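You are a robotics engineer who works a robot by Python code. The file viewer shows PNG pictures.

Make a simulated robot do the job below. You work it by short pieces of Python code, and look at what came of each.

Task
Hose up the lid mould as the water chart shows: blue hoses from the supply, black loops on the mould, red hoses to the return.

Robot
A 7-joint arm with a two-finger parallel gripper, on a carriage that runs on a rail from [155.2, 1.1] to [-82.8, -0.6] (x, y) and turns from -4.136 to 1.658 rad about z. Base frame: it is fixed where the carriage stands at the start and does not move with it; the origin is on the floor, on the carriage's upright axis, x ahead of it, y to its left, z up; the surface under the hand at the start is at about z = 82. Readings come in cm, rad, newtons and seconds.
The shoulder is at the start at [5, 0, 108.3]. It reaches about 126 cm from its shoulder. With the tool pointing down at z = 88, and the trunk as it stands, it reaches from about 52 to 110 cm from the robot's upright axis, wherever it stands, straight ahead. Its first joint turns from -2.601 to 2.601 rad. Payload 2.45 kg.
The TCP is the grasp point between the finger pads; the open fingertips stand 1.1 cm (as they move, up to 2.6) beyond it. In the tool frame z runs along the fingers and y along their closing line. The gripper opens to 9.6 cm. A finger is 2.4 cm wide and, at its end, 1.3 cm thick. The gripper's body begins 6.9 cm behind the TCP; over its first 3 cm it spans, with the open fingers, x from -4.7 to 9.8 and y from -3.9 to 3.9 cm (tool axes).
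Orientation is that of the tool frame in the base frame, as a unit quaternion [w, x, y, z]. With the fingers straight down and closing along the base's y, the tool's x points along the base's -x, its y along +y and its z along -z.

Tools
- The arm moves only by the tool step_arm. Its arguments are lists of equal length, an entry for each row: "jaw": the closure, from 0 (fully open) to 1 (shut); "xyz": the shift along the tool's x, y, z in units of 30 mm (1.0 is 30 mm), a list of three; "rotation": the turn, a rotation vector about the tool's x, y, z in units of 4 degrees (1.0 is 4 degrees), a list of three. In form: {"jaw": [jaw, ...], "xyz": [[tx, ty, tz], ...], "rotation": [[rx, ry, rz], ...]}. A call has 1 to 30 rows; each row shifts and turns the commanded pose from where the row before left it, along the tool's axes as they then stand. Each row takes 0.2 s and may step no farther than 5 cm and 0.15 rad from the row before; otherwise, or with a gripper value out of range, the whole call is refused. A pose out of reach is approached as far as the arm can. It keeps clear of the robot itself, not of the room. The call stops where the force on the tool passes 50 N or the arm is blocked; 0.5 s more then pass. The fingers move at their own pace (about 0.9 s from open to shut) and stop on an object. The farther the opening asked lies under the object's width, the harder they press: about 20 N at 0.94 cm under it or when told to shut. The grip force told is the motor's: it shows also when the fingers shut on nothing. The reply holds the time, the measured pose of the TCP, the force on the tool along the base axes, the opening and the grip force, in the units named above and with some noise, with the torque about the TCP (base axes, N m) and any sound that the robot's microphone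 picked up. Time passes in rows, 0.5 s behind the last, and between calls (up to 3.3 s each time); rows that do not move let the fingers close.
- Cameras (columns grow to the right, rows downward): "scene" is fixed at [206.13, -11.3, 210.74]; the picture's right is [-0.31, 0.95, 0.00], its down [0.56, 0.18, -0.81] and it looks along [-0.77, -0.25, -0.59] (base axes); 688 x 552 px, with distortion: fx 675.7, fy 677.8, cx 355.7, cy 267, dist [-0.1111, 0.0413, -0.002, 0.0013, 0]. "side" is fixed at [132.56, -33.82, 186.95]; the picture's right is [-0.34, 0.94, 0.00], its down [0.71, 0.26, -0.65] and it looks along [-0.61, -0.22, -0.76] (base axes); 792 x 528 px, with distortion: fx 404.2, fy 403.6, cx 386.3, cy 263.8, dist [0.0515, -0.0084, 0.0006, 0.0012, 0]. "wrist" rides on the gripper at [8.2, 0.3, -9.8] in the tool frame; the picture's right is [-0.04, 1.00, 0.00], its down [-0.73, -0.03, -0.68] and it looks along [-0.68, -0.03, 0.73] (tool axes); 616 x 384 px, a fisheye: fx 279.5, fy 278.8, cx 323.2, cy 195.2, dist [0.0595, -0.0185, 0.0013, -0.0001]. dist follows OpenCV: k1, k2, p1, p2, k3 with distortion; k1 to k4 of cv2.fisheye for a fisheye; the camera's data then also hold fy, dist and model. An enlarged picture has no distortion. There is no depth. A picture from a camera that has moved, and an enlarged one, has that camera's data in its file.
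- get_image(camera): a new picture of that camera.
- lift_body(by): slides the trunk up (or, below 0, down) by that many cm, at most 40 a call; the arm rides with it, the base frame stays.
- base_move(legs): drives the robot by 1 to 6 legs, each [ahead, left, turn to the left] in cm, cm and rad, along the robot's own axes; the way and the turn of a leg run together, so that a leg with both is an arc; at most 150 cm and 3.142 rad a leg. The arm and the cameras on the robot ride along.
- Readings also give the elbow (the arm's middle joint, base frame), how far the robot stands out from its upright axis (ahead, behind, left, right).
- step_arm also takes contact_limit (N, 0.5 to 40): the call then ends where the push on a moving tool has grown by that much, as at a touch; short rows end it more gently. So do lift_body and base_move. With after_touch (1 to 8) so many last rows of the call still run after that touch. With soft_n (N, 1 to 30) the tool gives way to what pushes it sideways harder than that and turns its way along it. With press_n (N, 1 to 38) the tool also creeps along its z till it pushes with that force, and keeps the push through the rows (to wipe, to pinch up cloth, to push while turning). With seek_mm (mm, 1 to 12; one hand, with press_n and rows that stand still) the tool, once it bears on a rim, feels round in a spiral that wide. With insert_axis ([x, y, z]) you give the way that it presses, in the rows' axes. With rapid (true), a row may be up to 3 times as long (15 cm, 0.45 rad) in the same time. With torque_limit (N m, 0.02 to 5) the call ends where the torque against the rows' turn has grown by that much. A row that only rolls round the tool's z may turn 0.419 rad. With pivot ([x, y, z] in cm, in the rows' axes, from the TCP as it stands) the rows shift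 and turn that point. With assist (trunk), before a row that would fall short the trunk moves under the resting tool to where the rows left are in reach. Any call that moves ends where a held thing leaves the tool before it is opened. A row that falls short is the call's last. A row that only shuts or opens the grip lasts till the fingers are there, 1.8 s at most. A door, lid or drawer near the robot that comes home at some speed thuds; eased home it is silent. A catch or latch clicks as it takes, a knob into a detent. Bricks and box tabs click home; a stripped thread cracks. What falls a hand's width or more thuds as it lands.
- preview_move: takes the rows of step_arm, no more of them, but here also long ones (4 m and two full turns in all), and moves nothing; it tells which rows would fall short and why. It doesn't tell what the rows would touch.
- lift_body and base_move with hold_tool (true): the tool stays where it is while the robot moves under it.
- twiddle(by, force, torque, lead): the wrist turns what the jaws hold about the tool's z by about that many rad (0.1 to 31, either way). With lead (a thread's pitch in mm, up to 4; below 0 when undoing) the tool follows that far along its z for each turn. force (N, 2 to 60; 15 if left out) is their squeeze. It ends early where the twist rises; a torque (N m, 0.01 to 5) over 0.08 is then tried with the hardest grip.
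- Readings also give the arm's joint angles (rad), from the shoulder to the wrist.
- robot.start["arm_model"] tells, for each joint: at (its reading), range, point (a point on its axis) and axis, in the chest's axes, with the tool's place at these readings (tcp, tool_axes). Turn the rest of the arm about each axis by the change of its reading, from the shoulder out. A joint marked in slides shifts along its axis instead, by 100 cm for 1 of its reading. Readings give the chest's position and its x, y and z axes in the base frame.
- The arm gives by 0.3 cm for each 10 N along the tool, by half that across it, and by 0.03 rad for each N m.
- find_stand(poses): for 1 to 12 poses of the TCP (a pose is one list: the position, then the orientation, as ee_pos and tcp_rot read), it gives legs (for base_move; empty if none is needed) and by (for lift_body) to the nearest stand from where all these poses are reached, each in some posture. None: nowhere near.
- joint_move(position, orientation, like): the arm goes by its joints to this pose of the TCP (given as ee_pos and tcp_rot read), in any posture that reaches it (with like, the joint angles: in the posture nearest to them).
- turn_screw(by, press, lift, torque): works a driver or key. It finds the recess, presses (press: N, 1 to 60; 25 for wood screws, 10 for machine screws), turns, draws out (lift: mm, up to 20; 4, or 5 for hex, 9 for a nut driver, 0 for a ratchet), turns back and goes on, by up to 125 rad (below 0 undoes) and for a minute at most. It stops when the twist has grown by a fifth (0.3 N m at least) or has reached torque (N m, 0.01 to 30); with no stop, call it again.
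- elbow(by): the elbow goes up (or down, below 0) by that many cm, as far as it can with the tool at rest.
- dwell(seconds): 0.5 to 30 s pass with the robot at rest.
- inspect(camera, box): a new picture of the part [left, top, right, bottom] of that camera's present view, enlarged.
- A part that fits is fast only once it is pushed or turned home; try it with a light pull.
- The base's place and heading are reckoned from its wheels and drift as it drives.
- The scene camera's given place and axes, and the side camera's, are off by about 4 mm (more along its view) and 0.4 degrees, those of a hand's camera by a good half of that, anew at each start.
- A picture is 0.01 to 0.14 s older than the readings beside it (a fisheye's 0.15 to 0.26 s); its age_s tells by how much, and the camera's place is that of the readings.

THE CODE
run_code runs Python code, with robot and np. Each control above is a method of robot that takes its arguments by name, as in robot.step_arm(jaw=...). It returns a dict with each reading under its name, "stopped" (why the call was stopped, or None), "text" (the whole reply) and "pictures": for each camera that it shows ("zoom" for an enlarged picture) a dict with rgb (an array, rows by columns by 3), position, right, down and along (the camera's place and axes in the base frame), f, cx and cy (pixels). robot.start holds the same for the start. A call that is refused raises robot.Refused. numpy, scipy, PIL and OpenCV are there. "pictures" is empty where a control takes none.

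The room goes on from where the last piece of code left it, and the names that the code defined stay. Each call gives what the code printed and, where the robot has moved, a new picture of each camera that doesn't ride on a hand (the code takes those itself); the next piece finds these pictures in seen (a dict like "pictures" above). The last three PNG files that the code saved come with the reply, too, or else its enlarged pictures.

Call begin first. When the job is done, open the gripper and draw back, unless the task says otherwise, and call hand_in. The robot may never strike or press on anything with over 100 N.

Request:
begin()

```text
The code runs in /workdir/runs/start0.
clock: 0.0
ee_pos: [4.0, -88.84, 127.52]
tcp_rot: [0.0, 0.0, 1.0, 0.0]
contact_force: [0.0, 0.4, -0.1]
torque: [0.03, -0.02, 0.01]
gripper_width: 9.59
grasp_force: 0.0
joint angles: [1.581, 2.002, 0.258, 0.258, 0.0, -2.002, -1.581]
elbow: [4.33, -79.88, 144.79]
trunk travel left (down, up): [-58.8, 12.2]
robot x, y, heading: [0.15, 0.32, 0.003]
stands out: [176.3, 103.9, 26.2, 95.8]
chest position: [0.07, -0.06, 108.29]
chest axes: [[1.0, 0.0, 0.0], [0.0, 1.0, 0.0], [0.0, 0.0, 1.0]]
at 0 s; pictures: scene, side
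```

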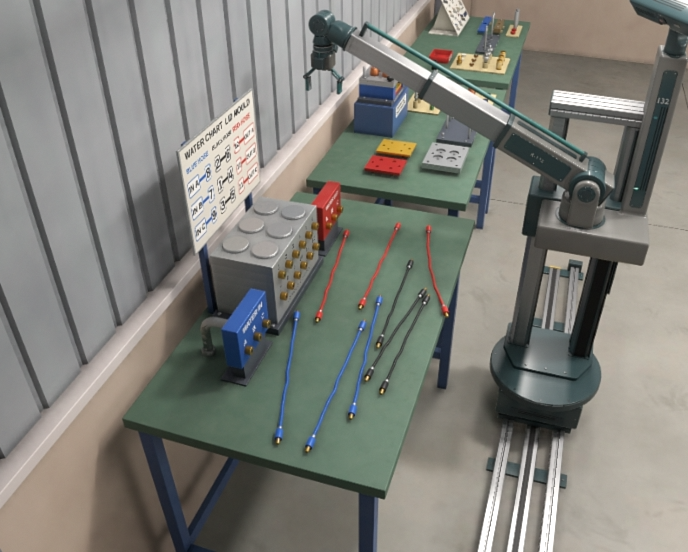

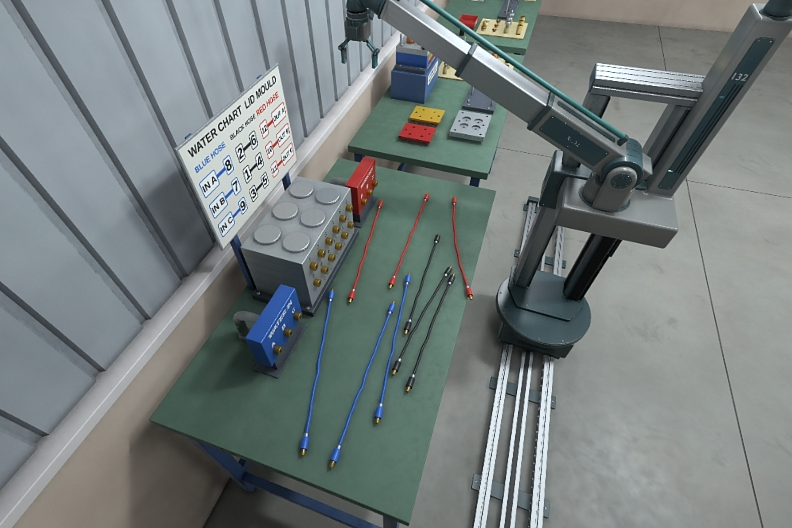

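```python
import numpy as np, cv2
from PIL import Image
print({k:v for k,v in robot.start.items() if k not in('pictures','text')})
for k,p in robot.start['pictures'].items(): print(k,{a:b for a,b in p.items() if a!='rgb'})
def save(p,name): Image.fromarray(p['rgb'] if isinstance(p,dict) else p).save(name)
r=robot.inspect(camera='side',box=[165,55,315,255]); save(r['pictures']['zoom'],'a.png'); print(r['pictures']['zoom']['rgb'].shape)
r=robot.inspect(camera='side',box=[225,145,405,385]); save(r['pictures']['zoom'],'b.png')
r=robot.get_image(camera='wrist'); save(r['pictures']['wrist'],'c.png'); print({a:b for a,b in r['pictures']['wrist'].items() if a!='rgb'})
```

```text
{'stopped': None, 'clock': 0.0, 'ee_pos': [4.0, -88.84, 127.52], 'tcp_rot': [0.0, 0.0, 1.0, 0.0], 'contact_force': [0.0, 0.4, -0.1], 'torque': [0.03, -0.02, 0.01], 'gripper_width': 9.59, 'grasp_force': 0.0, 'joint angles': [1.581, 2.002, 0.258, 0.258, 0.0, -2.002, -1.581], 'elbow': [4.33, -79.88, 144.79], 'trunk travel left (down, up)': [-58.8, 12.2], 'robot x, y, heading': [0.15, 0.32, 0.003], 'stands out': [176.3, 103.9, 26.2, 95.8], 'chest position': [0.07, -0.06, 108.29], 'chest axes': [[1.0, 0.0, 0.0], [0.0, 1.0, 0.0], [0.0, 0.0, 1.0]], 'arm_model': {'at': [1.58162, 2.00207, 0.25901, 0.25901, -0.00017, -2.00207, -1.58162], 'range': [[-2.56563, 2.56563], [0.66323, 2.40855], [0.0, 0.29671], [0.0, 0.29671], [-2.86234, 2.86234], [-2.00713, 2.00713], [-3.00197, 3.00197]], 'point': [[5.0, 0.0, -13.0], [5.0, 0.0, 0.0], [4.41, -54.4, 25.04], [4.14, -79.74, 36.7], [4.14, -79.74, 36.7], [4.04, -88.82, 40.88], [4.04, -88.83, 34.38]], 'axis': [[0.0, 0.0, -1.0], [-0.9999, 0.0108, 0.0], [-0.0098, -0.9083, 0.4181], [-0.0098, -0.9083, 0.4181], [-0.0098, -0.9083, 0.4181], [-0.9999, 0.0108, 0.0001], [-0.0001, -0.0001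, -1.0]], 'slides': [False, False, True, True, False, False, False], 'tcp': [4.04, -88.83, 19.22], 'tool_axes': [[-1.0, 0.0, 0.0001], [0.0, 1.0, -0.0001], [-0.0001, -0.0001, -1.0]]}}
scene {'position': array([206.13, -11.3 , 210.74]), 'right': array([-0.3076,  0.9515,  0.    ]), 'down': array([ 0.5591,  0.1807, -0.8092]), 'along': array([-0.7699, -0.2489, -0.5876]), 'f': 675.7, 'cx': 355.7, 'cy': 267.0, 'fy': 677.8, 'dist': array([-0.1111,  0.0413, -0.002 ,  0.0013,  0.    ]), 'model': 'radial', 'age_s': 0.097}
wrist {'position': array([ -4.13, -88.55, 137.12]), 'right': array([3.910e-02, 9.992e-01, 1.000e-04]), 'down': array([ 0.7341, -0.0287,  0.6784]), 'along': array([ 0.6779, -0.0264, -0.7347]), 'f': 279.5, 'cx': 323.2, 'cy': 195.2, 'fy': 278.8, 'dist': array([ 0.0595, -0.0185,  0.0013, -0.0001]), 'model': 'fisheye', 'age_s': 0.174}
side {'position': array([132.56, -33.82, 186.95]), 'right': array([-0.3376,  0.9413,  0.    ]), 'down': array([ 0.7146,  0.2563, -0.6508]), 'along': array([-0.6126, -0.2197, -0.7592]), 'f': 404.2, 'cx': 386.3, 'cy': 263.8, 'fy': 403.6, 'dist': array([ 0.0515, -0.0084,  0.0006,  0.0012,  0.    ]), 'model': 'radial', 'age_s': 0.104}
(524, 792, 3)
{'position': array([ -4.13, -88.55, 137.12]), 'right': array([3.910e-02, 9.992e-01, 1.000e-04]), 'down': array([ 0.7341, -0.0287,  0.6784]), 'along': array([ 0.6779, -0.0264, -0.7347]), 'f': 279.5, 'cx': 323.2, 'cy': 195.2, 'fy': 278.8, 'dist': array([ 0.0595, -0.0185,  0.0013, -0.0001]), 'model': 'fisheye', 'age_s': 0.174}
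at 0 s; pictures: a.png, b.png, c.png
```

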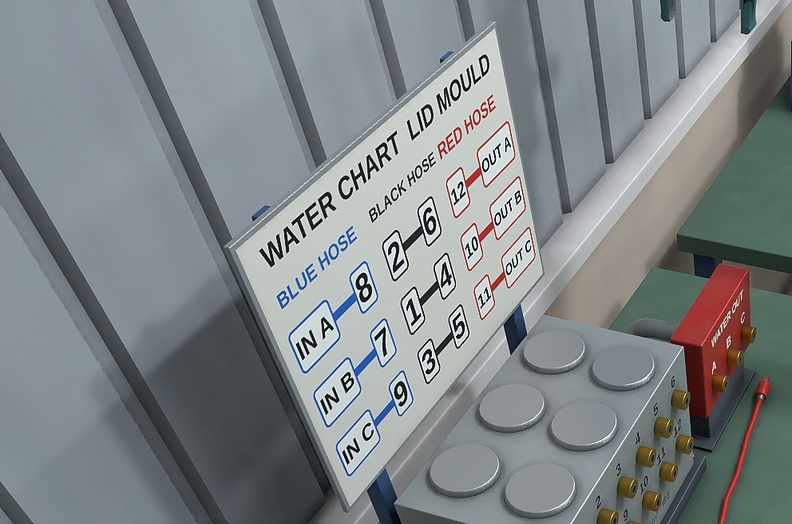

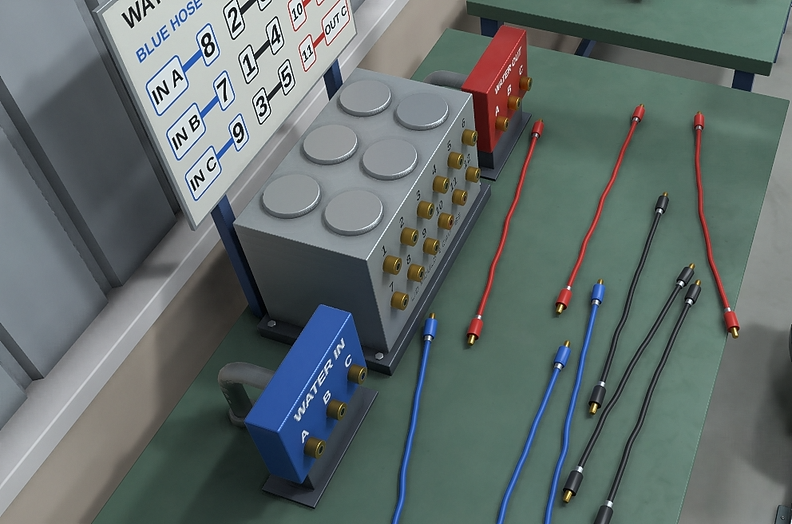

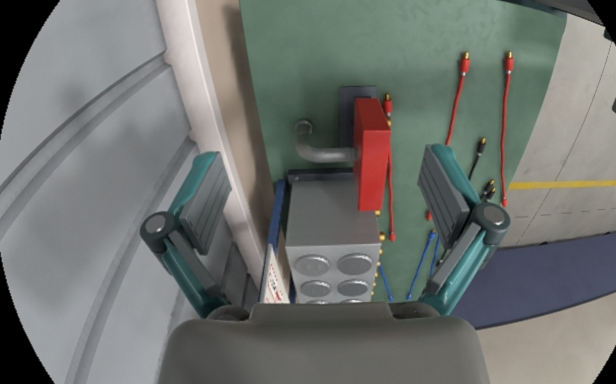

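```python
from scipy.spatial.transform import Rotation as Rot
from PIL import ImageDraw
def camR(p): return np.array([p['right'],p['down'],p['along']],float)
def K(p): return np.array([[p['f'],0,p['cx']],[0,p.get('fy',p['f']),p['cy']],[0,0,1.]])
def ray(p,uv):
    uv=np.array(uv,float).reshape(-1,1,2); m=p.get('model'); 
    if m=='fisheye': n=cv2.fisheye.undistortPoints(uv,K(p),np.array(p['dist'],float))
    elif p.get('dist') is not None: n=cv2.undistortPoints(uv,K(p),np.array(p['dist'],float))
    else: n=cv2.undistortPoints(uv,K(p),None)
    n=n.reshape(-1,2); d=np.c_[n,np.ones(len(n))]@camR(p); d/=np.linalg.norm(d,axis=1)[:,None]
    return d[0] if len(d)==1 else d
def proj(p,X):
    X=np.array(X,float).reshape(-1,3); c=(X-p['position'])@camR(p).T; m=p.get('model')
    if m=='fisheye': uv,_=cv2.fisheye.projectPoints(c.reshape(-1,1,3),np.zeros(3),np.zeros(3),K(p),np.array(p['dist'],float))
    else: uv,_=cv2.projectPoints(c,np.zeros(3),np.zeros(3),K(p),np.array(p['dist'],float) if p.get('dist') is not None else None)
    uv=uv.reshape(-1,2); return uv[0] if len(uv)==1 else uv
def onplane(p,uv,val,ax=2):
    d=ray(p,uv); o=np.array(p['position'],float)
    if d.ndim==1: return o+d*(val-o[ax])/d[ax]
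    return o+d*((val-o[ax])/d[:,ax])[:,None]
def tri(obs):
    A=np.zeros((3,3)); b=np.zeros(3); L=[]
    for p,uv in obs:
        d=ray(p,uv); M=np.eye(3)-np.outer(d,d); A+=M; b+=M@p['position']; L.append((M,p['position']))
    X=np.linalg.solve(A,b); return X,[round(float(np.linalg.norm(M@(X-o))),2) for M,o in L]
np.set_printoptions(precision=2,suppress=True)
def zoom(cam,box,name=None):
    p=robot.inspect(camera=cam,box=[int(b) for b in box])['pictures']['zoom']
    if name: save(p,name)
    return p
z1=zoom('side',[270,180,390,300],'a.png'); z2=zoom('scene',[240,195,360,315],'b.png'); z3=zoom('side',[270,180,500,480],'c.png')
for z in(z1,z2,z3): print({a:b for a,b in z.items() if a!='rgb'},z['rgb'].shape)
```

```text
{'position': array([132.56, -33.82, 186.95]), 'right': array([-0.34,  0.94,  0.  ]), 'down': array([ 0.71,  0.26, -0.65]), 'along': array([-0.61, -0.22, -0.76]), 'f': 1763.7, 'cx': 640.7, 'cy': 365.4, 'age_s': 0.104} (524, 792, 3)
{'position': array([206.13, -11.3 , 210.74]), 'right': array([-0.31,  0.95,  0.  ]), 'down': array([ 0.56,  0.18, -0.81]), 'along': array([-0.77, -0.25, -0.59]), 'f': 3080.0, 'cx': 599.1, 'cy': 328.3, 'age_s': 0.097} (548, 688, 3)
{'position': array([132.56, -33.82, 186.95]), 'right': array([-0.34,  0.94,  0.  ]), 'down': array([ 0.71,  0.26, -0.65]), 'along': array([-0.61, -0.22, -0.76]), 'f': 712.5, 'cx': 398.4, 'cy': 147.5, 'age_s': 0.104} (524, 792, 3)
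at 0 s; pictures: a.png, b.png, c.png
```

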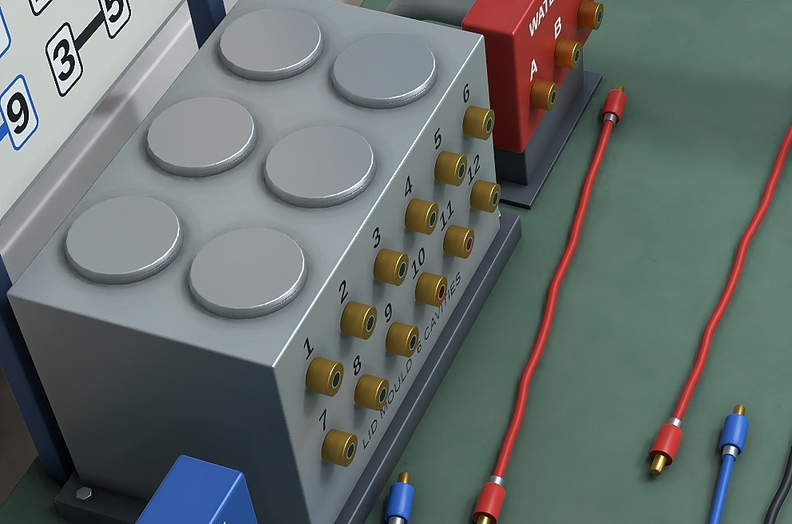

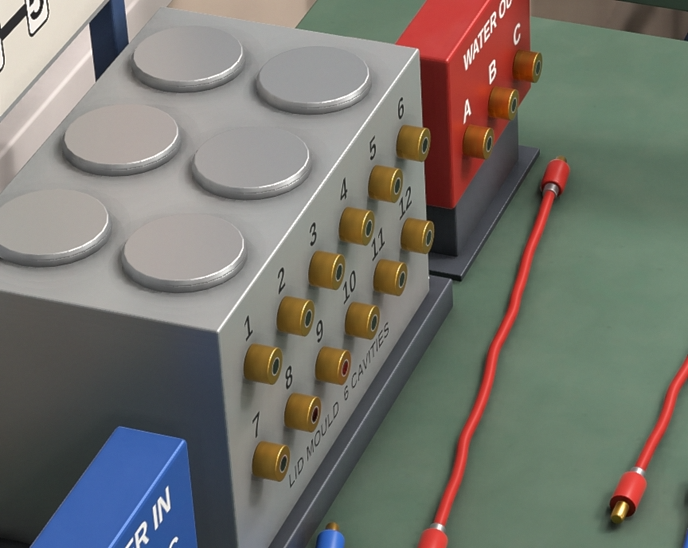

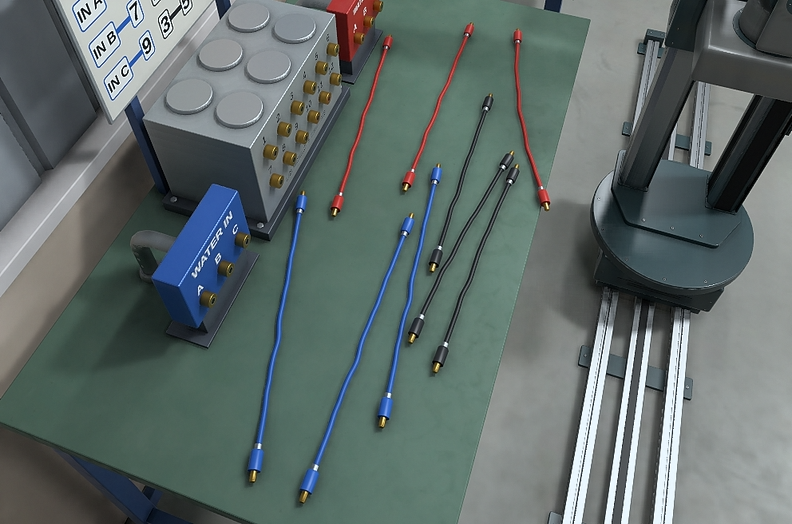

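```python
s={1:(335,379),2:(370,322),3:(402,269),4:(432,218),5:(462,170),6:(489,124),7:(351,449),8:(383,395),9:(413,341),10:(442,291),11:(469,243),12:(496,197),'OA':(553,96),'OB':(578,55),'OC':(599,16)}
c={1:(275,366),2:(307,317),3:(338,271),4:(369,228),5:(398,185),6:(426,144),7:(284,462),8:(315,414),9:(345,367),10:(374,322),11:(402,278),12:(429,237),'OA':(490,143),'OB':(514,105),'OC':(539,67)}
for k in s: print(k,*tri([(z1,s[k]),(z2,c[k])]))
print('corner',*tri([(z1,(274,367)),(z2,(220,332))]),*tri([(z1,(483,36)),(z2,(419,49))]))
S=robot.start['pictures']
z4=zoom('scene',[200,215,470,470],'a.png'); z5=zoom('side',[230,270,350,390],'b.png'); z6=zoom('scene',[190,280,310,400],'c.png')
```

```text
1 [ 69.79 -76.69  99.41] [0.69, 0.69]
2 [ 64.51 -76.74  99.41] [0.65, 0.65]
3 [ 59.4  -76.73  99.5 ] [0.67, 0.67]
4 [ 54.04 -76.82  99.33] [0.75, 0.75]
5 [ 48.87 -76.78  99.41] [0.73, 0.73]
6 [ 43.74 -76.79  99.5 ] [0.78, 0.78]
7 [ 69.55 -76.71  91.77] [0.69, 0.69]
8 [ 64.5  -76.68  91.83] [0.68, 0.68]
9 [ 59.06 -76.85  91.65] [0.71, 0.71]
10 [ 53.85 -76.88  91.65] [0.72, 0.72]
11 [ 48.74 -76.88  91.79] [0.75, 0.75]
12 [ 43.11 -77.06  91.43] [0.75, 0.75]
OA [ 30.63 -77.14  91.51] [0.84, 0.84]
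OB [ 24.45 -77.41  90.97] [0.77, 0.77]
OC [ 19.54 -77.24  91.46] [0.88, 0.88]
corner [ 73.9  -78.09 104.53] [0.68, 0.68] [ 40.55 -78.26 104.84] [0.76, 0.76]
at 0 s; pictures: a.png, b.png, c.png
```

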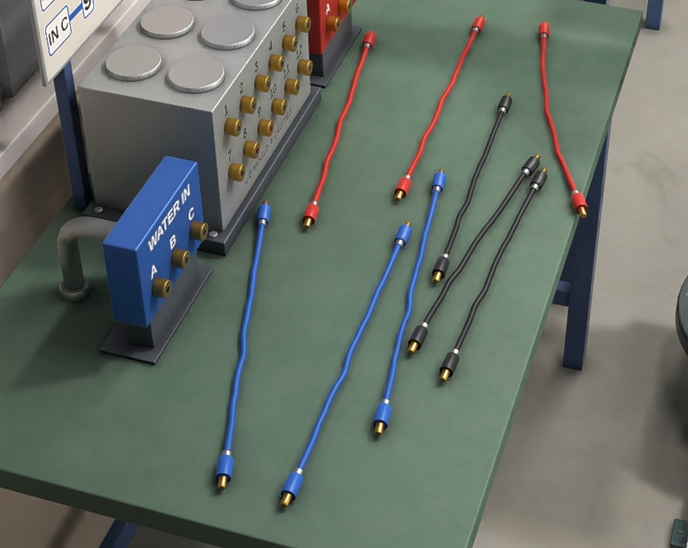

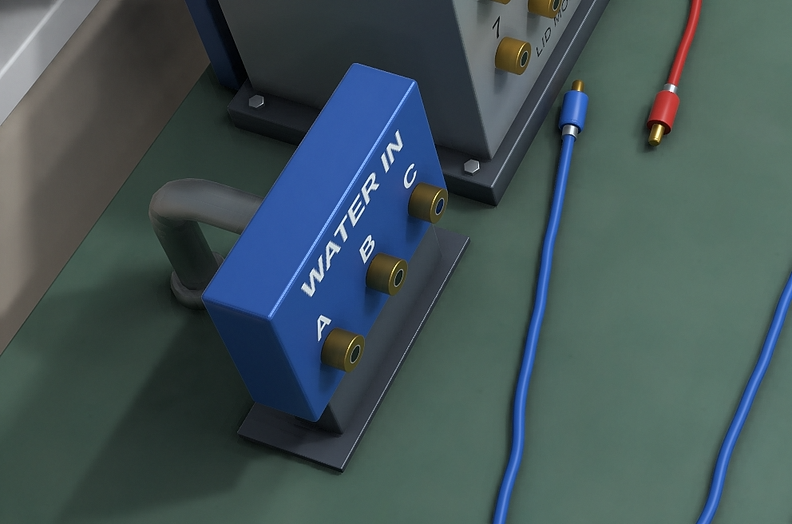

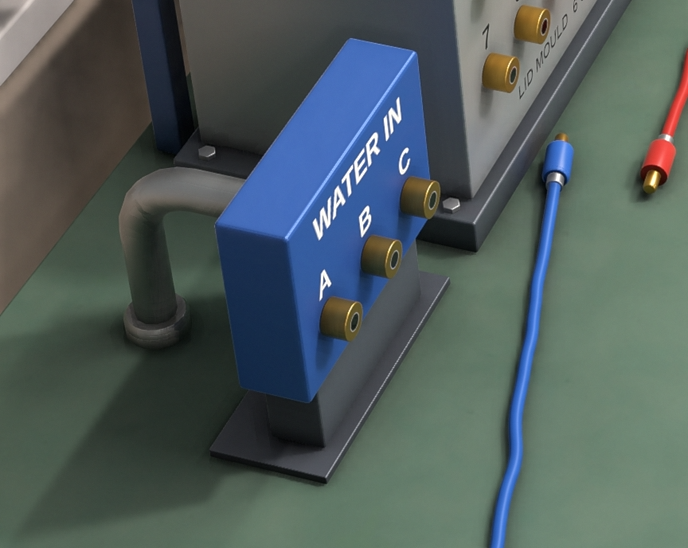

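```python
for k,a,b in [('IA',(356,353),(355,322)),('IB',(398,277),(395,259)),('IC',(440,206),(433,200))]: print(k,*tri([(z5,a),(z6,b)]))
ends={'b1':((301,201),(255,460),(263,212),(224,466)),'b2':((408,225),(309,481),(402,234),(292,485)),'b3':((436,174),(385,405),(439,181),(382,414)),
'k1':((487,102),(436,256),(505,103),(441,265)),'k2':((506,161),(417,327),(530,165),(420,333)),'k3':((513,175),(441,355),(539,179),(451,361)),
'r1':((387,43),(337,202),(369,40),(312,212)),'r2':((468,31),(409,178),(478,24),(403,185)),'r3':((517,37),(543,196),(544,31),(578,200))}
for k,(a,b,c_,d) in ends.items():
    A,_=tri([(z3,a),(z4,c_)]);B,_=tri([(z3,b),(z4,d)]); print(k,A,B,np.linalg.norm(A-B).round(1), onplane(z3,a,83),onplane(z3,b,83))
print(robot.start['text'] if 'text' in robot.start else '')
```

```text
IA [ 93.14 -76.54  91.63] [0.61, 0.61]
IB [ 87.74 -76.54  91.82] [0.66, 0.66]
IC [ 82.2  -76.58  91.75] [0.64, 0.64]
b1 [ 66.27 -75.64  82.51] [109.39 -62.86  82.67] 45.0 [ 66.59 -76.16  83.  ] [109.55 -63.35  83.  ]
b2 [ 63.93 -56.03  81.56] [109.23 -54.7   82.2 ] 45.3 [ 65.   -56.26  83.  ] [109.52 -55.11  83.  ]
b3 [ 50.68 -54.81  81.  ] [ 95.44 -48.62  81.3 ] 45.2 [ 52.44 -55.12  83.  ] [ 96.18 -48.95  83.  ]
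k1 [ 27.79 -50.81  79.96] [ 68.2  -49.31  81.37] 40.5 [ 31.13 -51.06  83.  ] [ 69.39 -49.69  83.  ]
k2 [ 42.54 -43.21  80.5 ] [ 82.54 -47.92  82.71] 40.3 [ 44.98 -43.61  83.  ] [ 82.86 -48.52  83.  ]
k3 [ 45.71 -41.11  80.8 ] [ 85.43 -43.02  82.11] 39.8 [ 47.83 -41.56  83.  ] [ 86.03 -43.55  83.  ]
r1 [ 20.35 -75.79  82.38] [ 64.18 -69.31  82.45] 44.3 [ 21.05 -76.47  83.  ] [ 64.61 -69.95  83.  ]
r2 [  8.24 -60.56  80.83] [ 53.91 -59.18  81.71] 45.7 [ 11.15 -60.84  83.  ] [ 55.03 -59.54  83.  ]
r3 [  3.65 -50.02  78.56] [ 48.61 -34.73  80.74] 47.5 [  9.45 -50.05  83.  ] [ 50.74 -35.27  83.  ]
clock: 0.0
ee_pos: [4.0, -88.84, 127.52]
tcp_rot: [0.0, 0.0, 1.0, 0.0]
contact_force: [0.0, 0.4, -0.1]
torque: [0.03, -0.02, 0.01]
gripper_width: 9.59
grasp_force: 0.0
joint angles: [1.581, 2.002, 0.258, 0.258, 0.0, -2.002, -1.581]
elbow: [4.33, -79.88, 144.79]
trunk travel left (down, up): [-58.8, 12.2]
robot x, y, heading: [0.15, 0.32, 0.003]
stands out: [176.3, 103.9, 26.2, 95.8]
chest position: [0.07, -0.06, 108.29]
chest axes: [[1.0, 0.0, 0.0], [0.0, 1.0, 0.0], [0.0, 0.0, 1.0]]
at 0 s; pictures: none, as the robot has not moved
```

```python
import time
ST={'r':robot.start,'jaw':0.0}
def q2R(q): return Rot.from_quat([q[1],q[2],q[3],q[0]]).as_matrix()
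def R2q(R): q=Rot.from_matrix(R).as_quat(); return [float(q[3]),float(q[0]),float(q[1]),float(q[2])]
def upd(r): 
    if 'ee_pos' in r: ST['r']=r
    return r
def pose(): r=ST['r']; return np.array(r['ee_pos'],float),q2R(r['tcp_rot'])
def brief(r=None):
    r=r or ST['r']; print('t',r['clock'],'pos',r['ee_pos'],'F',r['contact_force'],'T',r['torque'],'w',r['gripper_width'],'g',r['grasp_force'],'q',r['joint angles'],'stop',r['stopped'],{k:v for k,v in r.items() if 'sound' in k or 'heard' in k})
def mkrows(way,p0,R0,step=3.0,astep=0.12):
    X=[];W=[]
    for p1,R1 in way:
        p1=np.array(p1,float); rv=Rot.from_matrix(R0.T@R1).as_rotvec()
        n=max(1,int(np.ceil(np.linalg.norm(p1-p0)/step)),int(np.ceil(np.linalg.norm(rv)/astep)))
        R=R0.copy()
        for i in range(n):
            X.append((R.T@((p1-p0)/n)/3.0).tolist()); W.append((rv/n/np.radians(4)).tolist()); R=R@Rot.from_rotvec(rv/n).as_matrix()
        p0,R0=p1,R1
    return X,W
def path(way,step=3.0,astep=0.12,jaw=None,hold=0,**kw):
    if jaw is not None: ST['jaw']=jaw
    p0,R0=pose(); X,W=mkrows(way,p0,R0,step,astep)
    X+= [[0,0,0]]*hold; W+=[[0,0,0]]*hold
    for i in range(0,len(X),30):
        r=upd(robot.step_arm(jaw=[ST['jaw']]*len(X[i:i+30]),xyz=X[i:i+30],rotation=W[i:i+30],**kw))
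        if r['stopped']: print('STOPPED',r['stopped']); break
    return r
def go(p=None,R=None,**kw):
    p0,R0=pose(); return path([(p0 if p is None else p,R0 if R is None else R)],**kw)
def prev(way):
    p0,R0=pose(); X,W=mkrows(way,p0,R0,1e3,1e3)
    return robot.preview_move(jaw=[ST['jaw']]*len(X),xyz=X,rotation=W)['text']
def wrist(name=None):
    r=robot.get_image(camera='wrist'); p=r['pictures']['wrist']; p['tcp']=pose()
    if name: save(p,name)
    return p
def RA(az,t):
    # plug axis points along azimuth az (deg); fingers tilt t deg from vertical toward it; camera on the upper/front side
    a=np.radians(az); t=np.radians(t); d=np.array([np.cos(a),np.sin(a),0]); up=np.array([0,0,1.])
    z=np.sin(t)*d-np.cos(t)*up; x=np.cos(t)*d+np.sin(t)*up; return np.c_[x,np.cross(z,x),z]
def RB(az,t): return RA(az,t)@np.diag([-1,-1,1.])
r=go([4,-58,124]); brief(); print(r['text'])
r=upd(robot.base_move(legs=[[52,0,0]])); print(r['text'])
```

```text
t 1.2 pos [4.18, -80.58, 126.37] F [0.9, 0.1, -0.5] T [-0.01, 0.01, -0.03] w 9.59 g 0.1 q [1.581, 2.032, 0.216, 0.216, -0.002, -2.007, -1.583] stop None {}
clock: 1.2
ee_pos: [4.18, -80.58, 126.37]
tcp_rot: [-0.001, -0.001, 1.0, -0.012]
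contact_force: [0.9, 0.1, -0.5]
torque: [-0.01, 0.01, -0.03]
gripper_width: 9.59
grasp_force: 0.1
joint angles: [1.581, 2.032, 0.216, 0.216, -0.002, -2.007, -1.583]
elbow: [4.32, -71.21, 143.51]
out of reach, approached as far as the arm can: row 4 (row 4: joint 6 at its end (1 is at the shoulder); short by 3.0 cm and 0.017 rad)
joints allow a turn about the tool's z of: [4.538, -1.396]
trunk travel left (down, up): [-58.8, 12.2]
robot x, y, heading: [0.15, 0.32, 0.003]
stands out: [176.3, 103.9, 26.1, 87.5]
chest position: [0.07, -0.07, 108.29]
chest axes: [[1.0, 0.0, 0.0], [0.0, 1.0, 0.0001], [0.0, -0.0001, 1.0]]
clock: 4.4
ee_pos: [56.39, -80.25, 126.33]
tcp_rot: [-0.002, -0.002, 1.0, -0.012]
contact_force: [-0.5, 0.1, -0.6]
torque: [0.0, 0.0, -0.04]
gripper_width: 9.59
grasp_force: 0.0
joint angles: [1.581, 2.032, 0.216, 0.216, -0.003, -2.009, -1.583]
elbow: [56.55, -71.02, 143.51]
trunk travel left (down, up): [-58.8, 12.2]
robot x, y, heading: [51.78, 0.6, 0.006]
stands out: [124.3, 155.8, 26.2, 87.4]
chest position: [51.88, 0.35, 108.25]
chest axes: [[1.0, 0.0031, -0.0002], [-0.0031, 1.0, 0.0], [0.0002, 0.0, 1.0]]
at 4 s; pictures: scene, side
```

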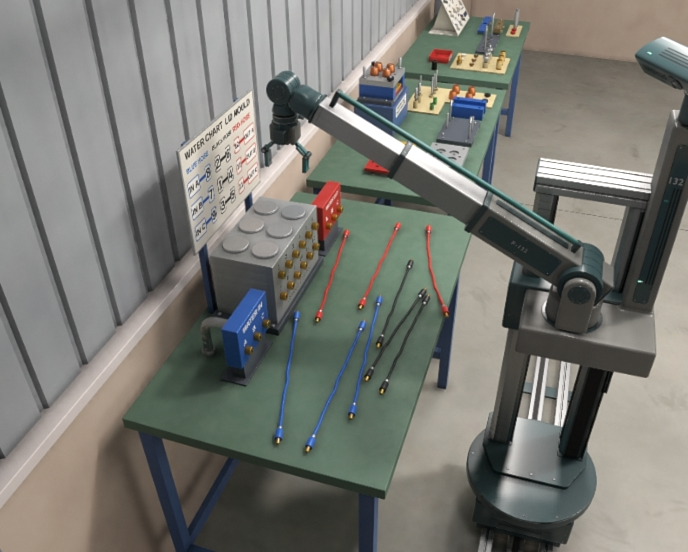

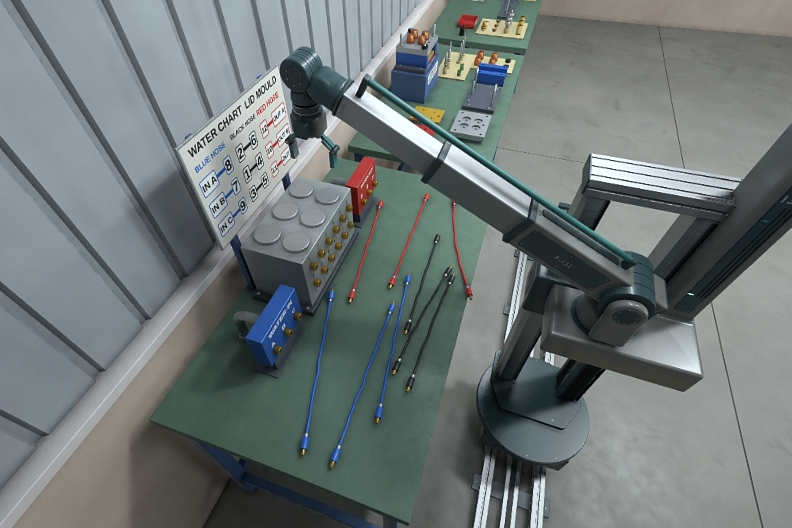

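```python
AM=robot.start['arm_model']
def fk(q):
    T=np.eye(4)
    for i in range(7):
        d=q[i]-AM['at'][i]; a=np.array(AM['axis'][i]); a=a/np.linalg.norm(a); P=np.array(AM['point'][i]); M=np.eye(4)
        if AM['slides'][i]: M[:3,3]=a*d*100
        else: R=Rot.from_rotvec(a*d).as_matrix(); M[:3,:3]=R; M[:3,3]=P-R@P
        T=T@M
    return T[:3,:3]@np.array(AM['tcp'])+T[:3,3], T[:3,:3]@np.array(AM['tool_axes']).T
def ik(p,R,chest=None):
    r=ST['r']; C=np.array(r['chest axes']).T; c=np.array(r['chest position'] if chest is None else chest,float)
    p=C.T@(np.array(p,float)-c); R=C.T@R
    w=p-21.66*R[:,2]-np.array([5,0,0]); L=np.linalg.norm(w); a=w/L
    q1=-np.arctan2(w[1],w[0]); q2=np.pi/2+np.arcsin(a[2])
    e=np.array([-np.sin(q1),-np.cos(q1),0]) # joint 2 axis
    up=np.cross(e,a); z=R[:,2]
    q6=-np.arccos(np.clip(z@a,-1,1)); 
    # at q5=0 the tool bends toward -up
    b=z-(z@a)*a; q5=np.arctan2(np.cross(-up,b)@a,(-up)@b)
    q=[q1,q2,(L-45.98)/200,(L-45.98)/200,q5,q6,0.]
    _,R0=fk(q); q[6]=np.arctan2(np.cross(R0[:,0],R[:,0])@z,R0[:,0]@R[:,0])
    return np.array(q)
RG=np.array(AM['range'])
def margin(q):
    m=np.minimum(q-RG[:,0],RG[:,1]-q); m[2:4]*=5; return m.min()
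def check(way,chest=None,start=None,verbose=True):
    p0,R0=pose() if start is None else start; worst=(9,None,None); ql=ik(p0,R0,chest)
    for j,(p1,R1) in enumerate(way):
        rv=Rot.from_matrix(R0.T@R1).as_rotvec()
        for s in np.linspace(0,1,16)[1:]:
            q=ik(p0+(np.array(p1)-p0)*s,R0@Rot.from_rotvec(rv*s).as_matrix(),chest); m=margin(q)
            if np.abs(q-ql).max()>1.5: m=-9
            ql=q
            if m<worst[0]: worst=(m,(j,round(s,2)),q)
        p0,R0=np.array(p1,float),R1
    if verbose: print('margin %.2f'%worst[0],worst[1],worst[2])
    return worst[0]
_path=path
def path(way,step=3.0,astep=0.12,jaw=None,hold=0,force=False,**kw):
    if not force and check(way,verbose=False)<0: check(way); raise RuntimeError('path out of range')
    if jaw is not None: ST['jaw']=jaw
    p0,R0=pose(); X,W=mkrows(way,p0,R0,step,astep)
    X+= [[0,0,0]]*hold; W+=[[0,0,0]]*hold
    for i in range(0,len(X),30):
        r=upd(robot.step_arm(jaw=[ST['jaw']]*len(X[i:i+30]),xyz=X[i:i+30],rotation=W[i:i+30],**kw))
        if 'out of reach' in r['text']: print(r['text']); raise RuntimeError('out of reach')
        if r['stopped']:
            print('STOPPED',r['stopped'])
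            if 'contact_limit' not in kw: raise RuntimeError('stopped')
            break
    return r
print(ik(*pose()),ST['r']['joint angles'])
print(RB(-90,25)); print(ik([56,-60,105],RB(-90,25)))
zoom('scene',[235,60,355,180],'a.png'); zoom('side',[255,40,385,175],'b.png')
print(ST['r'].keys())
```

```text
[ 1.58  2.03  0.22  0.22 -0.   -2.01 -1.58] [1.581, 2.032, 0.216, 0.216, -0.003, -2.009, -1.583]
[[-0.    1.    0.  ]
 [ 0.91  0.   -0.42]
 [-0.42 -0.   -0.91]]
[ 1.59  1.88  0.04  0.04  0.01 -1.44 -0.02]
dict_keys(['stopped', 'text', 'clock', 'ee_pos', 'tcp_rot', 'contact_force', 'torque', 'gripper_width', 'grasp_force', 'joint angles', 'elbow', 'trunk travel left (down, up)', 'robot x, y, heading', 'stands out', 'chest position', 'chest axes', 'pictures'])
at 4 s; pictures: a.png, b.png
```

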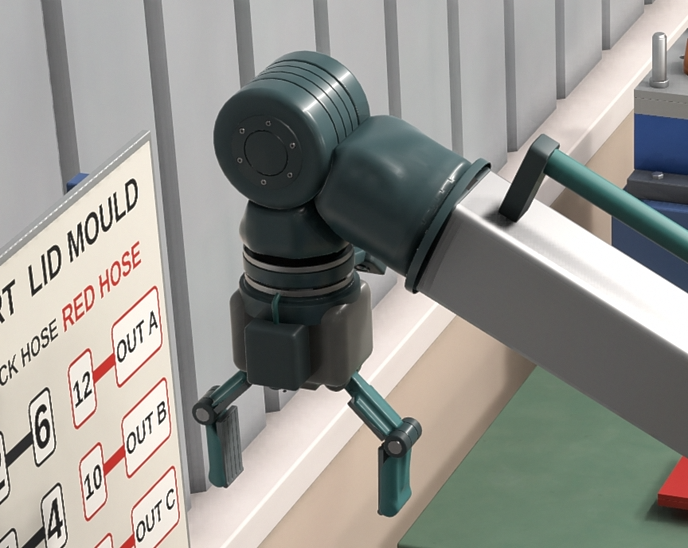

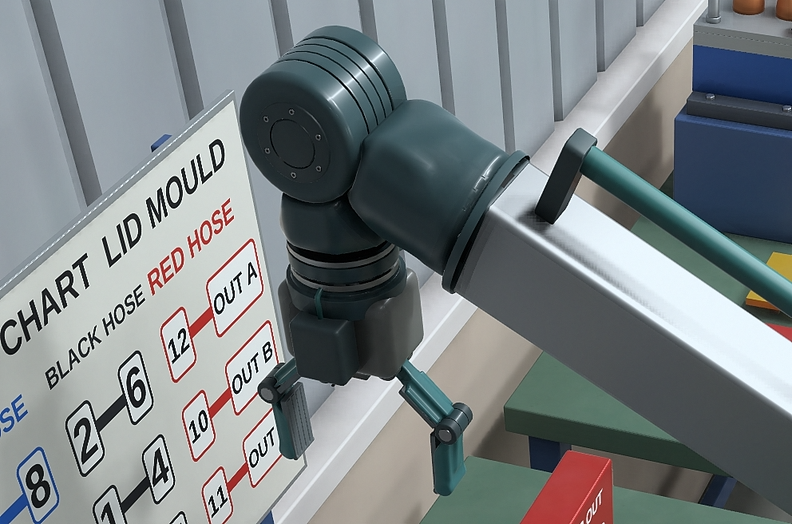

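```python
r=upd(robot.lift_body(by=10)); brief()
R1=Rot.from_rotvec([np.radians(-25),0,0]).as_matrix()@pose()[1]
print(R1)
way=[([56.5,-78,126],R1),([56.5,-68,115],RB(-90,25)),([56.5,-66,98],RB(-90,25))]
print(check(way[1:],start=(np.array(way[0][0]),way[0][1])))
path(way,force=True); brief(); print(ST['r']['text'])
w1=wrist('a.png')
```

```text
t 6.1 pos [56.41, -80.28, 136.2] F [0.8, -0.2, 0.4] T [0.01, 0.0, 0.02] w 9.59 g 0.0 q [1.581, 2.032, 0.216, 0.216, -0.003, -2.009, -1.583] stop None {}
[[-1.   -0.   -0.  ]
 [-0.    0.9  -0.44]
 [ 0.01 -0.44 -0.9 ]]
margin 0.28 (1, np.float64(1.0)) [ 1.58  1.56  0.06  0.06  0.   -1.13 -0.01]
0.27841588146851604
t 11.4 pos [56.46, -65.95, 98.19] F [-0.1, -0.3, 0.7] T [0.02, 0.02, 0.02] w 9.59 g 0.1 q [1.581, 1.566, 0.056, 0.056, 0.0, -1.133, -0.005] stop None {}
clock: 11.4
ee_pos: [56.46, -65.95, 98.19]
tcp_rot: [0.152, 0.691, 0.69, -0.152]
contact_force: [-0.1, -0.3, 0.7]
torque: [0.02, 0.02, 0.02]
gripper_width: 9.59
grasp_force: 0.1
joint angles: [1.581, 1.566, 0.056, 0.056, 0.0, -1.133, -0.005]
elbow: [56.66, -46.52, 118.04]
joints allow a turn about the tool's z of: [2.967, -2.967]
trunk travel left (down, up): [-68.8, 2.2]
robot x, y, heading: [51.82, 0.6, 0.006]
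stands out: [124.2, 155.9, 26.2, 67.8]
chest position: [52.07, 0.26, 118.1]
chest axes: [[1.0, 0.0031, 0.0], [-0.0031, 1.0, 0.0], [0.0, 0.0, 1.0]]
at 11 s; pictures: scene, side, a.png
```

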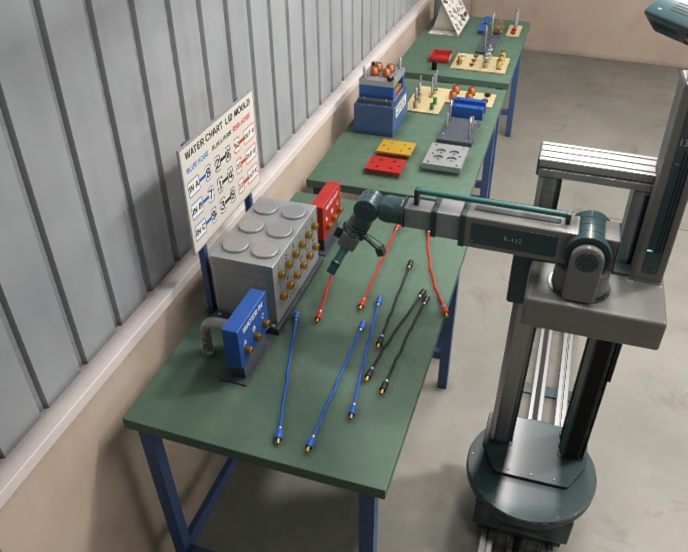

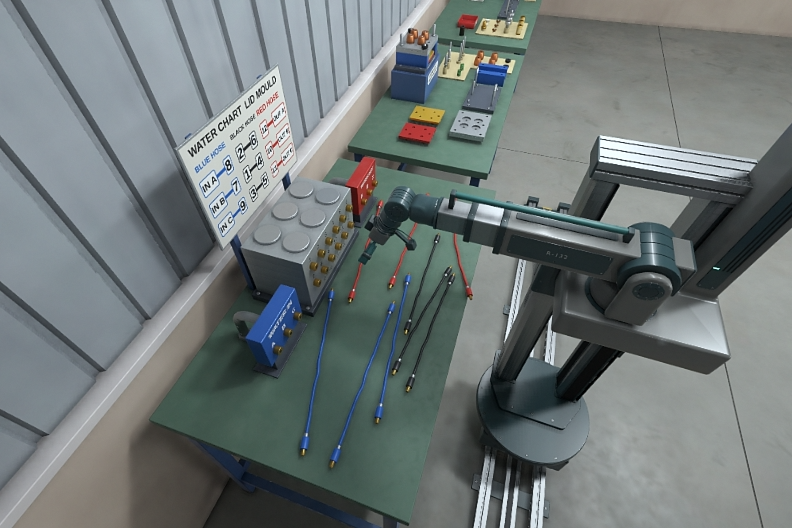

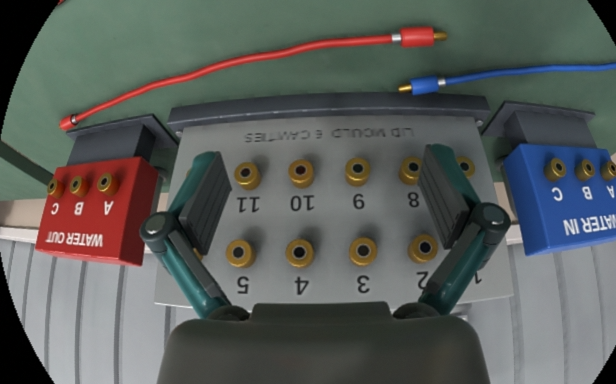

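```python
za=zoom('wrist',[215,140,435,280],'a.png'); print({a:(b.tolist() if hasattr(b,'tolist') else b) for a,b in za.items() if a!='rgb'},za['rgb'].shape)
print({a:(b.tolist() if hasattr(b,'tolist') else b) for a,b in w1.items() if a not in('rgb','tcp')})
zb=zoom('wrist',[370,15,470,105],'b.png'); print({a:(b.tolist() if hasattr(b,'tolist') else b) for a,b in zb.items() if a!='rgb'})
zc=zoom('side',[340,175,450,275],'c.png')
```

```text
{'position': [56.92, -54.4, 103.59], 'right': [0.9991, -0.0393, 0.0151], 'down': [-0.0289, -0.3813, 0.924], 'along': [-0.0305, -0.9236, -0.3822], 'f': 728.0, 'cx': 302.3, 'cy': 264.9, 'age_s': 0.195} (616, 616, 3)
{'position': [56.92, -54.4, 103.59], 'right': [0.9991, -0.0393, 0.0151], 'down': [-0.0289, -0.3813, 0.924], 'along': [-0.0305, -0.9236, -0.3822], 'f': 279.5, 'cx': 323.2, 'cy': 195.2, 'fy': 278.8, 'dist': [0.0595, -0.0185, 0.0013, -0.0001], 'model': 'fisheye', 'age_s': 0.195}
{'position': [56.92, -54.4, 103.59], 'right': [0.9991, -0.0393, 0.0151], 'down': [-0.0289, -0.3813, 0.924], 'along': [-0.0305, -0.9236, -0.3822], 'f': 1269.6, 'cx': -220.8, 'cy': 1036.1, 'age_s': 0.195}
at 11 s; pictures: a.png, b.png, c.png
```

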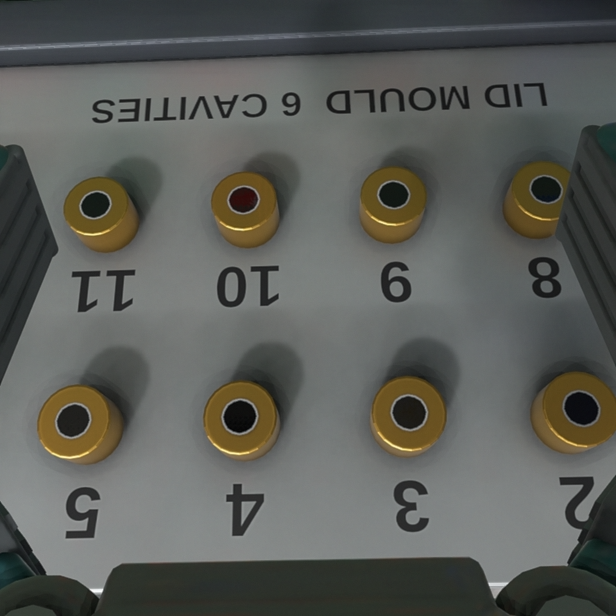

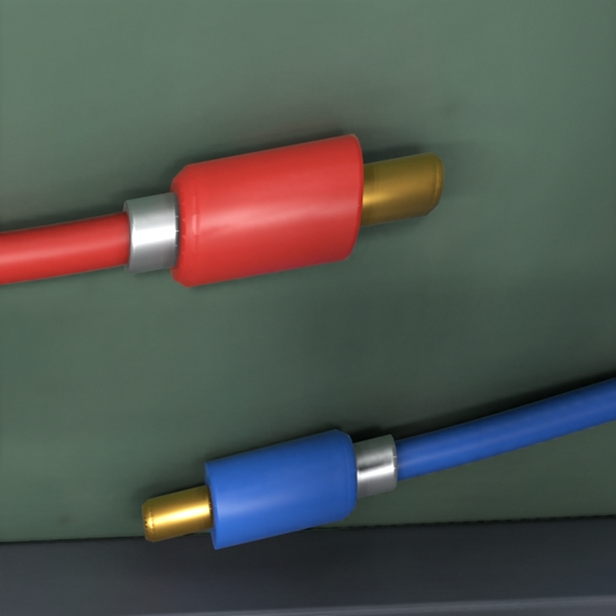

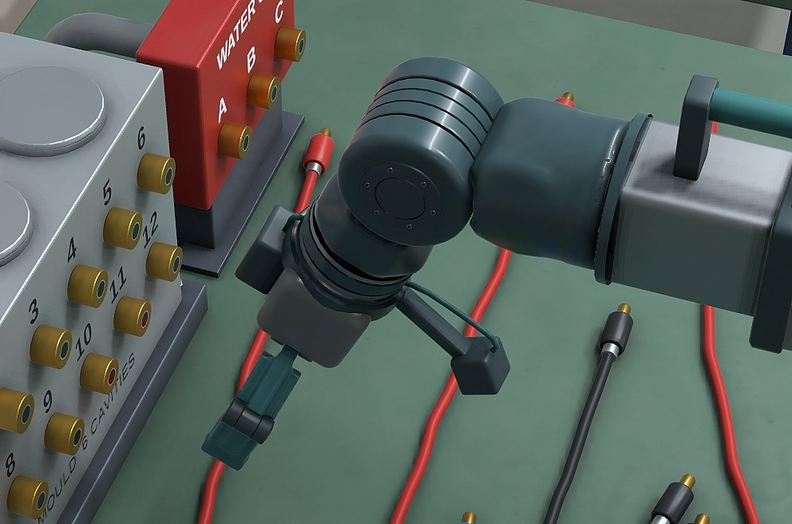

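```python
PORT={}
for i in range(6): PORT[i+1]=np.array([69.7-5.22*i,-76.7,99.4]); PORT[i+7]=np.array([69.7-5.22*i,-76.7,91.7])
for k,x in zip(['IA','IB','IC','OA','OB','OC'],[93.1,87.7,82.2,30.6,25.1,19.6]): PORT[k]=np.array([x,-76.7,91.7])
from scipy import ndimage as ndi
def holes(p,amin=60):
    im=p['rgb'].astype(float); R,G,B=im[...,0],im[...,1],im[...,2]
    gold=((G-B)>0.33*G)&((R-B)>0.4*R)&(G>0.45*R)&(R>G)&(R>40)
    gold=ndi.binary_closing(gold,iterations=1)
    h=ndi.binary_fill_holes(gold)&~gold; lab,n=ndi.label(h); out=[]
    for i in range(1,n+1):
        m=(lab==i)
        if m.sum()<amin: continue
        c=max(cv2.findContours(m.astype(np.uint8),cv2.RETR_EXTERNAL,cv2.CHAIN_APPROX_NONE)[0],key=len)
        if len(c)<8: continue
        (cx,cy),(a,b),_=cv2.fitEllipse(c); fill=m.sum()/(np.pi*(a+1)*(b+1)/4)
        if 0.9<fill<1.08 and min(a,b)/max(a,b)>0.45:
            yy,xx=np.nonzero(m); out.append((xx.mean(),yy.mean(),max(a,b)+1))
    return out
def see_ports(keys,half=45,tol=1.8):
    w=wrist(); res={}
    for k in keys:
        c=camR(w)@(PORT[k]-w['position'])
        if c[2]<0.62*np.linalg.norm(c): continue
        u=proj(w,PORT[k])
        if not(half<u[0]<616-half and half<u[1]<384-half): continue
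        try: z=zoom('wrist',[u[0]-half,u[1]-half,u[0]+half,u[1]+half])
        except robot.Refused as e: continue
        best=None
        for hx,hy,dia in holes(z,300):
            X=onplane(z,(hx,hy),PORT[k][1],1); e=np.linalg.norm(X-PORT[k])
            if e<tol and(best is None or e<best[0]): best=(e,(hx,hy),dia)
        if best: z2_={a:b for a,b in z.items() if a!='rgb'}; res[k]=(z2_,best[1],best[2])
    return res
OBS=[]
t0=time.time(); o=see_ports(list(PORT)); OBS.append(o); print(time.time()-t0,ST['r']['clock'])
for k,(z,uv,d) in o.items(): print(k,onplane(z,uv,-76.7,1),d/z['f']*((PORT[k]-z['position'])@z['along']))
```

```text
40.82708168029785 11.4
2 [ 64.54 -76.7   99.31] 1.227670410093131
8 [ 64.55 -76.7   91.82] 1.1883871831751587
3 [ 59.36 -76.7   99.32] 1.1696089212804777
9 [ 59.35 -76.7   91.84] 1.1552334675660396
4 [ 54.18 -76.7   99.32] 1.158049334529038
10 [ 54.18 -76.7   91.86] 1.1497150258930193
5 [ 49.03 -76.7   99.34] 1.2050498732571777
11 [ 49.01 -76.7   91.87] 1.1692881621985929
IC [ 82.28 -76.7   91.77] 1.3882921698062547
OA [ 31.5  -76.7   91.92] 1.3107421850338612
OB [ 26.08 -76.7   91.92] 1.359021456502819
at 11 s; pictures: 036_zoom.png, 037_zoom.png, 038_zoom.png
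```

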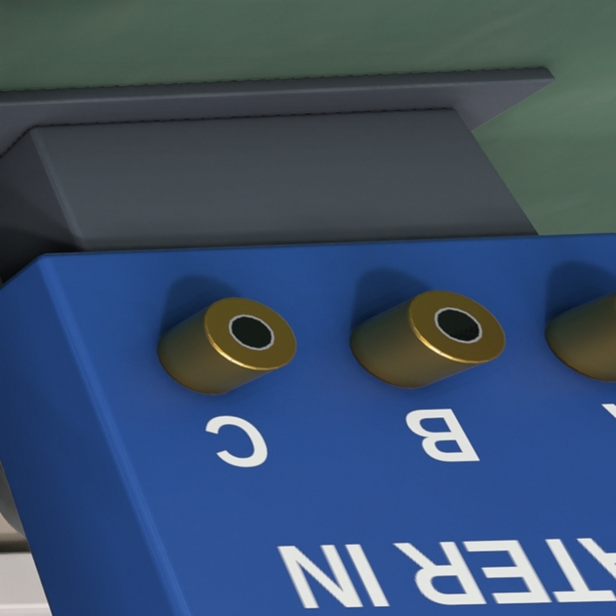

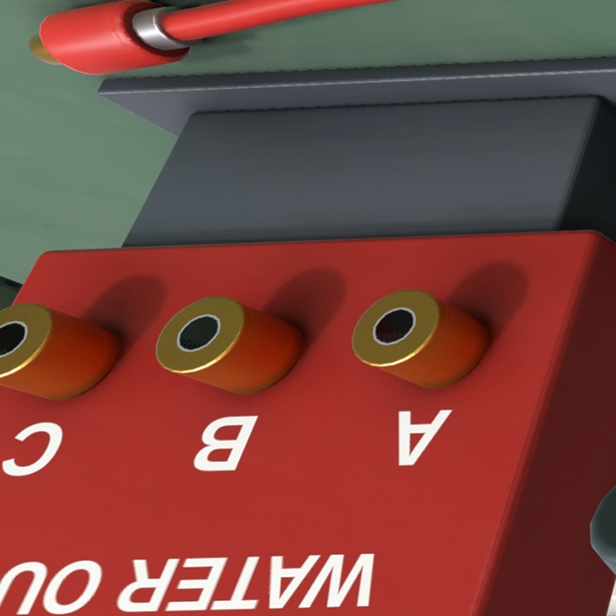

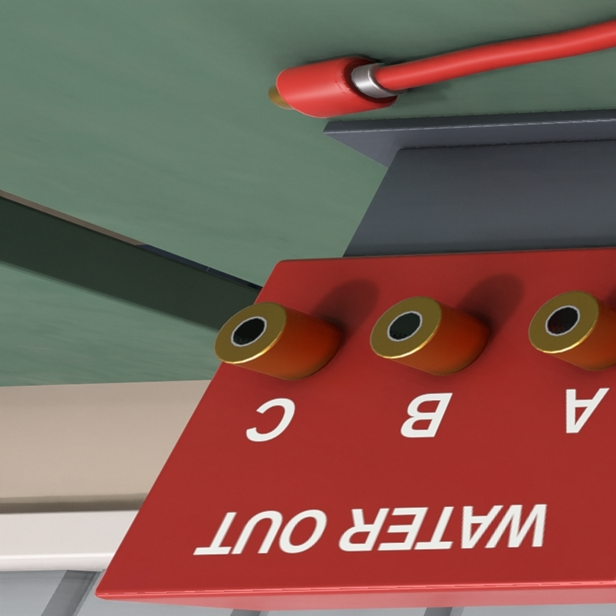

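```python
def see_ports(keys,boxes=([90,90,290,290],[223,90,423,290],[356,90,556,290]),tol=1.5):
    res={}
    for b in boxes:
        z=zoom('wrist',b); z_={a:v for a,v in z.items() if a!='rgb'}
        for hx,hy,dia in holes(z,200):
            X=onplane(z,(hx,hy),-76.7,1)
            k=min(keys,key=lambda k:np.linalg.norm(X-PORT[k]))
            if np.linalg.norm(X-PORT[k])<tol and k not in res: res[k]=(z_,(hx,hy),dia)
    return res
for k in ['OA','OB','OC']: PORT[k][0]+=0.9
views=[([70,-67,100],RB(-110,30)),([87,-68,94],RB(-90,25)),([84,-66,98],RB(-115,20)),([72,-66,96],RB(-65,25)),([62,-69,93],RB(-90,25)),([48,-69,101],RB(-90,25)),([44,-66,97],RB(-65,35)),([40,-66,96],RB(-115,20)),([26,-68,94],RB(-90,25)),([28,-66,99],RB(-65,20))]
print(check(views))
for p,R in views:
    go(p,R,hold=2); o=see_ports(list(PORT)); OBS.append(o); print(pose()[0],list(o))
save(wrist(),'a.png')
```

```text
margin 0.28 (0, np.float64(0.13)) [ 1.54  1.57  0.06  0.06 -0.04 -1.12  0.09]
0.2773216286952014
[ 70.04 -66.98  99.9 ] [9, 12, 3, 7, 8, 1, 2, 'IC']
[ 87.05 -67.9   93.93] ['IC', 7, 8, 1, 'IA', 'IB']
[ 83.96 -66.14  98.1 ] [7, 1, 4, 5, 'IC', 'IA']
[ 72.09 -65.86  95.92] [9, 7, 3, 1, 'IC', 'IB']
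[ 61.98 -69.19  93.07] [12, 8, 9, 'IC']
[ 47.93 -68.98 100.95] [12, 'OA', 'OB', 6, 10, 11, 4, 5, 7, 8, 9, 2]
[ 43.97 -65.78  97.13] ['OA', 12, 6, 11, 10, 9, 5, 4, 3]
[ 40.07 -66.04  96.08] ['OB', 'OA', 10, 11, 5]
clock: 26.7
ee_pos: [30.74, -67.35, 94.55]
tcp_rot: [0.134, 0.741, 0.641, -0.151]
contact_force: [0.4, 0.2, 0.3]
torque: [0.01, 0.04, 0.0]
gripper_width: 9.59
grasp_force: 0.1
joint angles: [1.976, 1.515, 0.093, 0.093, 0.115, -1.124, -0.284]
elbow: [35.68, -49.59, 115.2]
out of reach, approached as far as the arm can: row 4 (row 4: the arm would meet the robot's body; short by 1.9 cm and 0.052 rad)
joints allow a turn about the tool's z of: [0.0, -2.618]
trunk travel left (down, up): [-68.8, 2.2]
robot x, y, heading: [51.82, 0.6, 0.006]
stands out: [124.2, 155.9, 26.2, 70.1]
chest position: [52.08, 0.25, 118.1]
chest axes: [[1.0, 0.0031, -0.0001], [-0.0031, 1.0, 0.0], [0.0001, 0.0, 1.0]]
Traceback (most recent call last):
  File "code10", line 15, in <module>
    go(p,R,hold=2); o=see_ports(list(PORT)); OBS.append(o); print(pose()[0],list(o))
    ~~^^^^^^^^^^^^
  File "code5", line 31, in go
    p0,R0=pose(); return path([(p0 if p is None else p,R0 if R is None else R)],**kw)
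                         ~~~~^^^^^^^^^^^^^^^^^^^^^^^^^^^^^^^^^^^^^^^^^^^^^^^^^^^^^^^^
  File "code6", line 47, in path
    if 'out of reach' in r['text']: print(r['text']); raise RuntimeError('out of reach')
                                                      ^^^^^^^^^^^^^^^^^^^^^^^^^^^^^^^^^^
RuntimeError: out of reach
at 27 s; pictures: scene, side, 068_zoom.png, 069_zoom.png, 070_zoom.png
```

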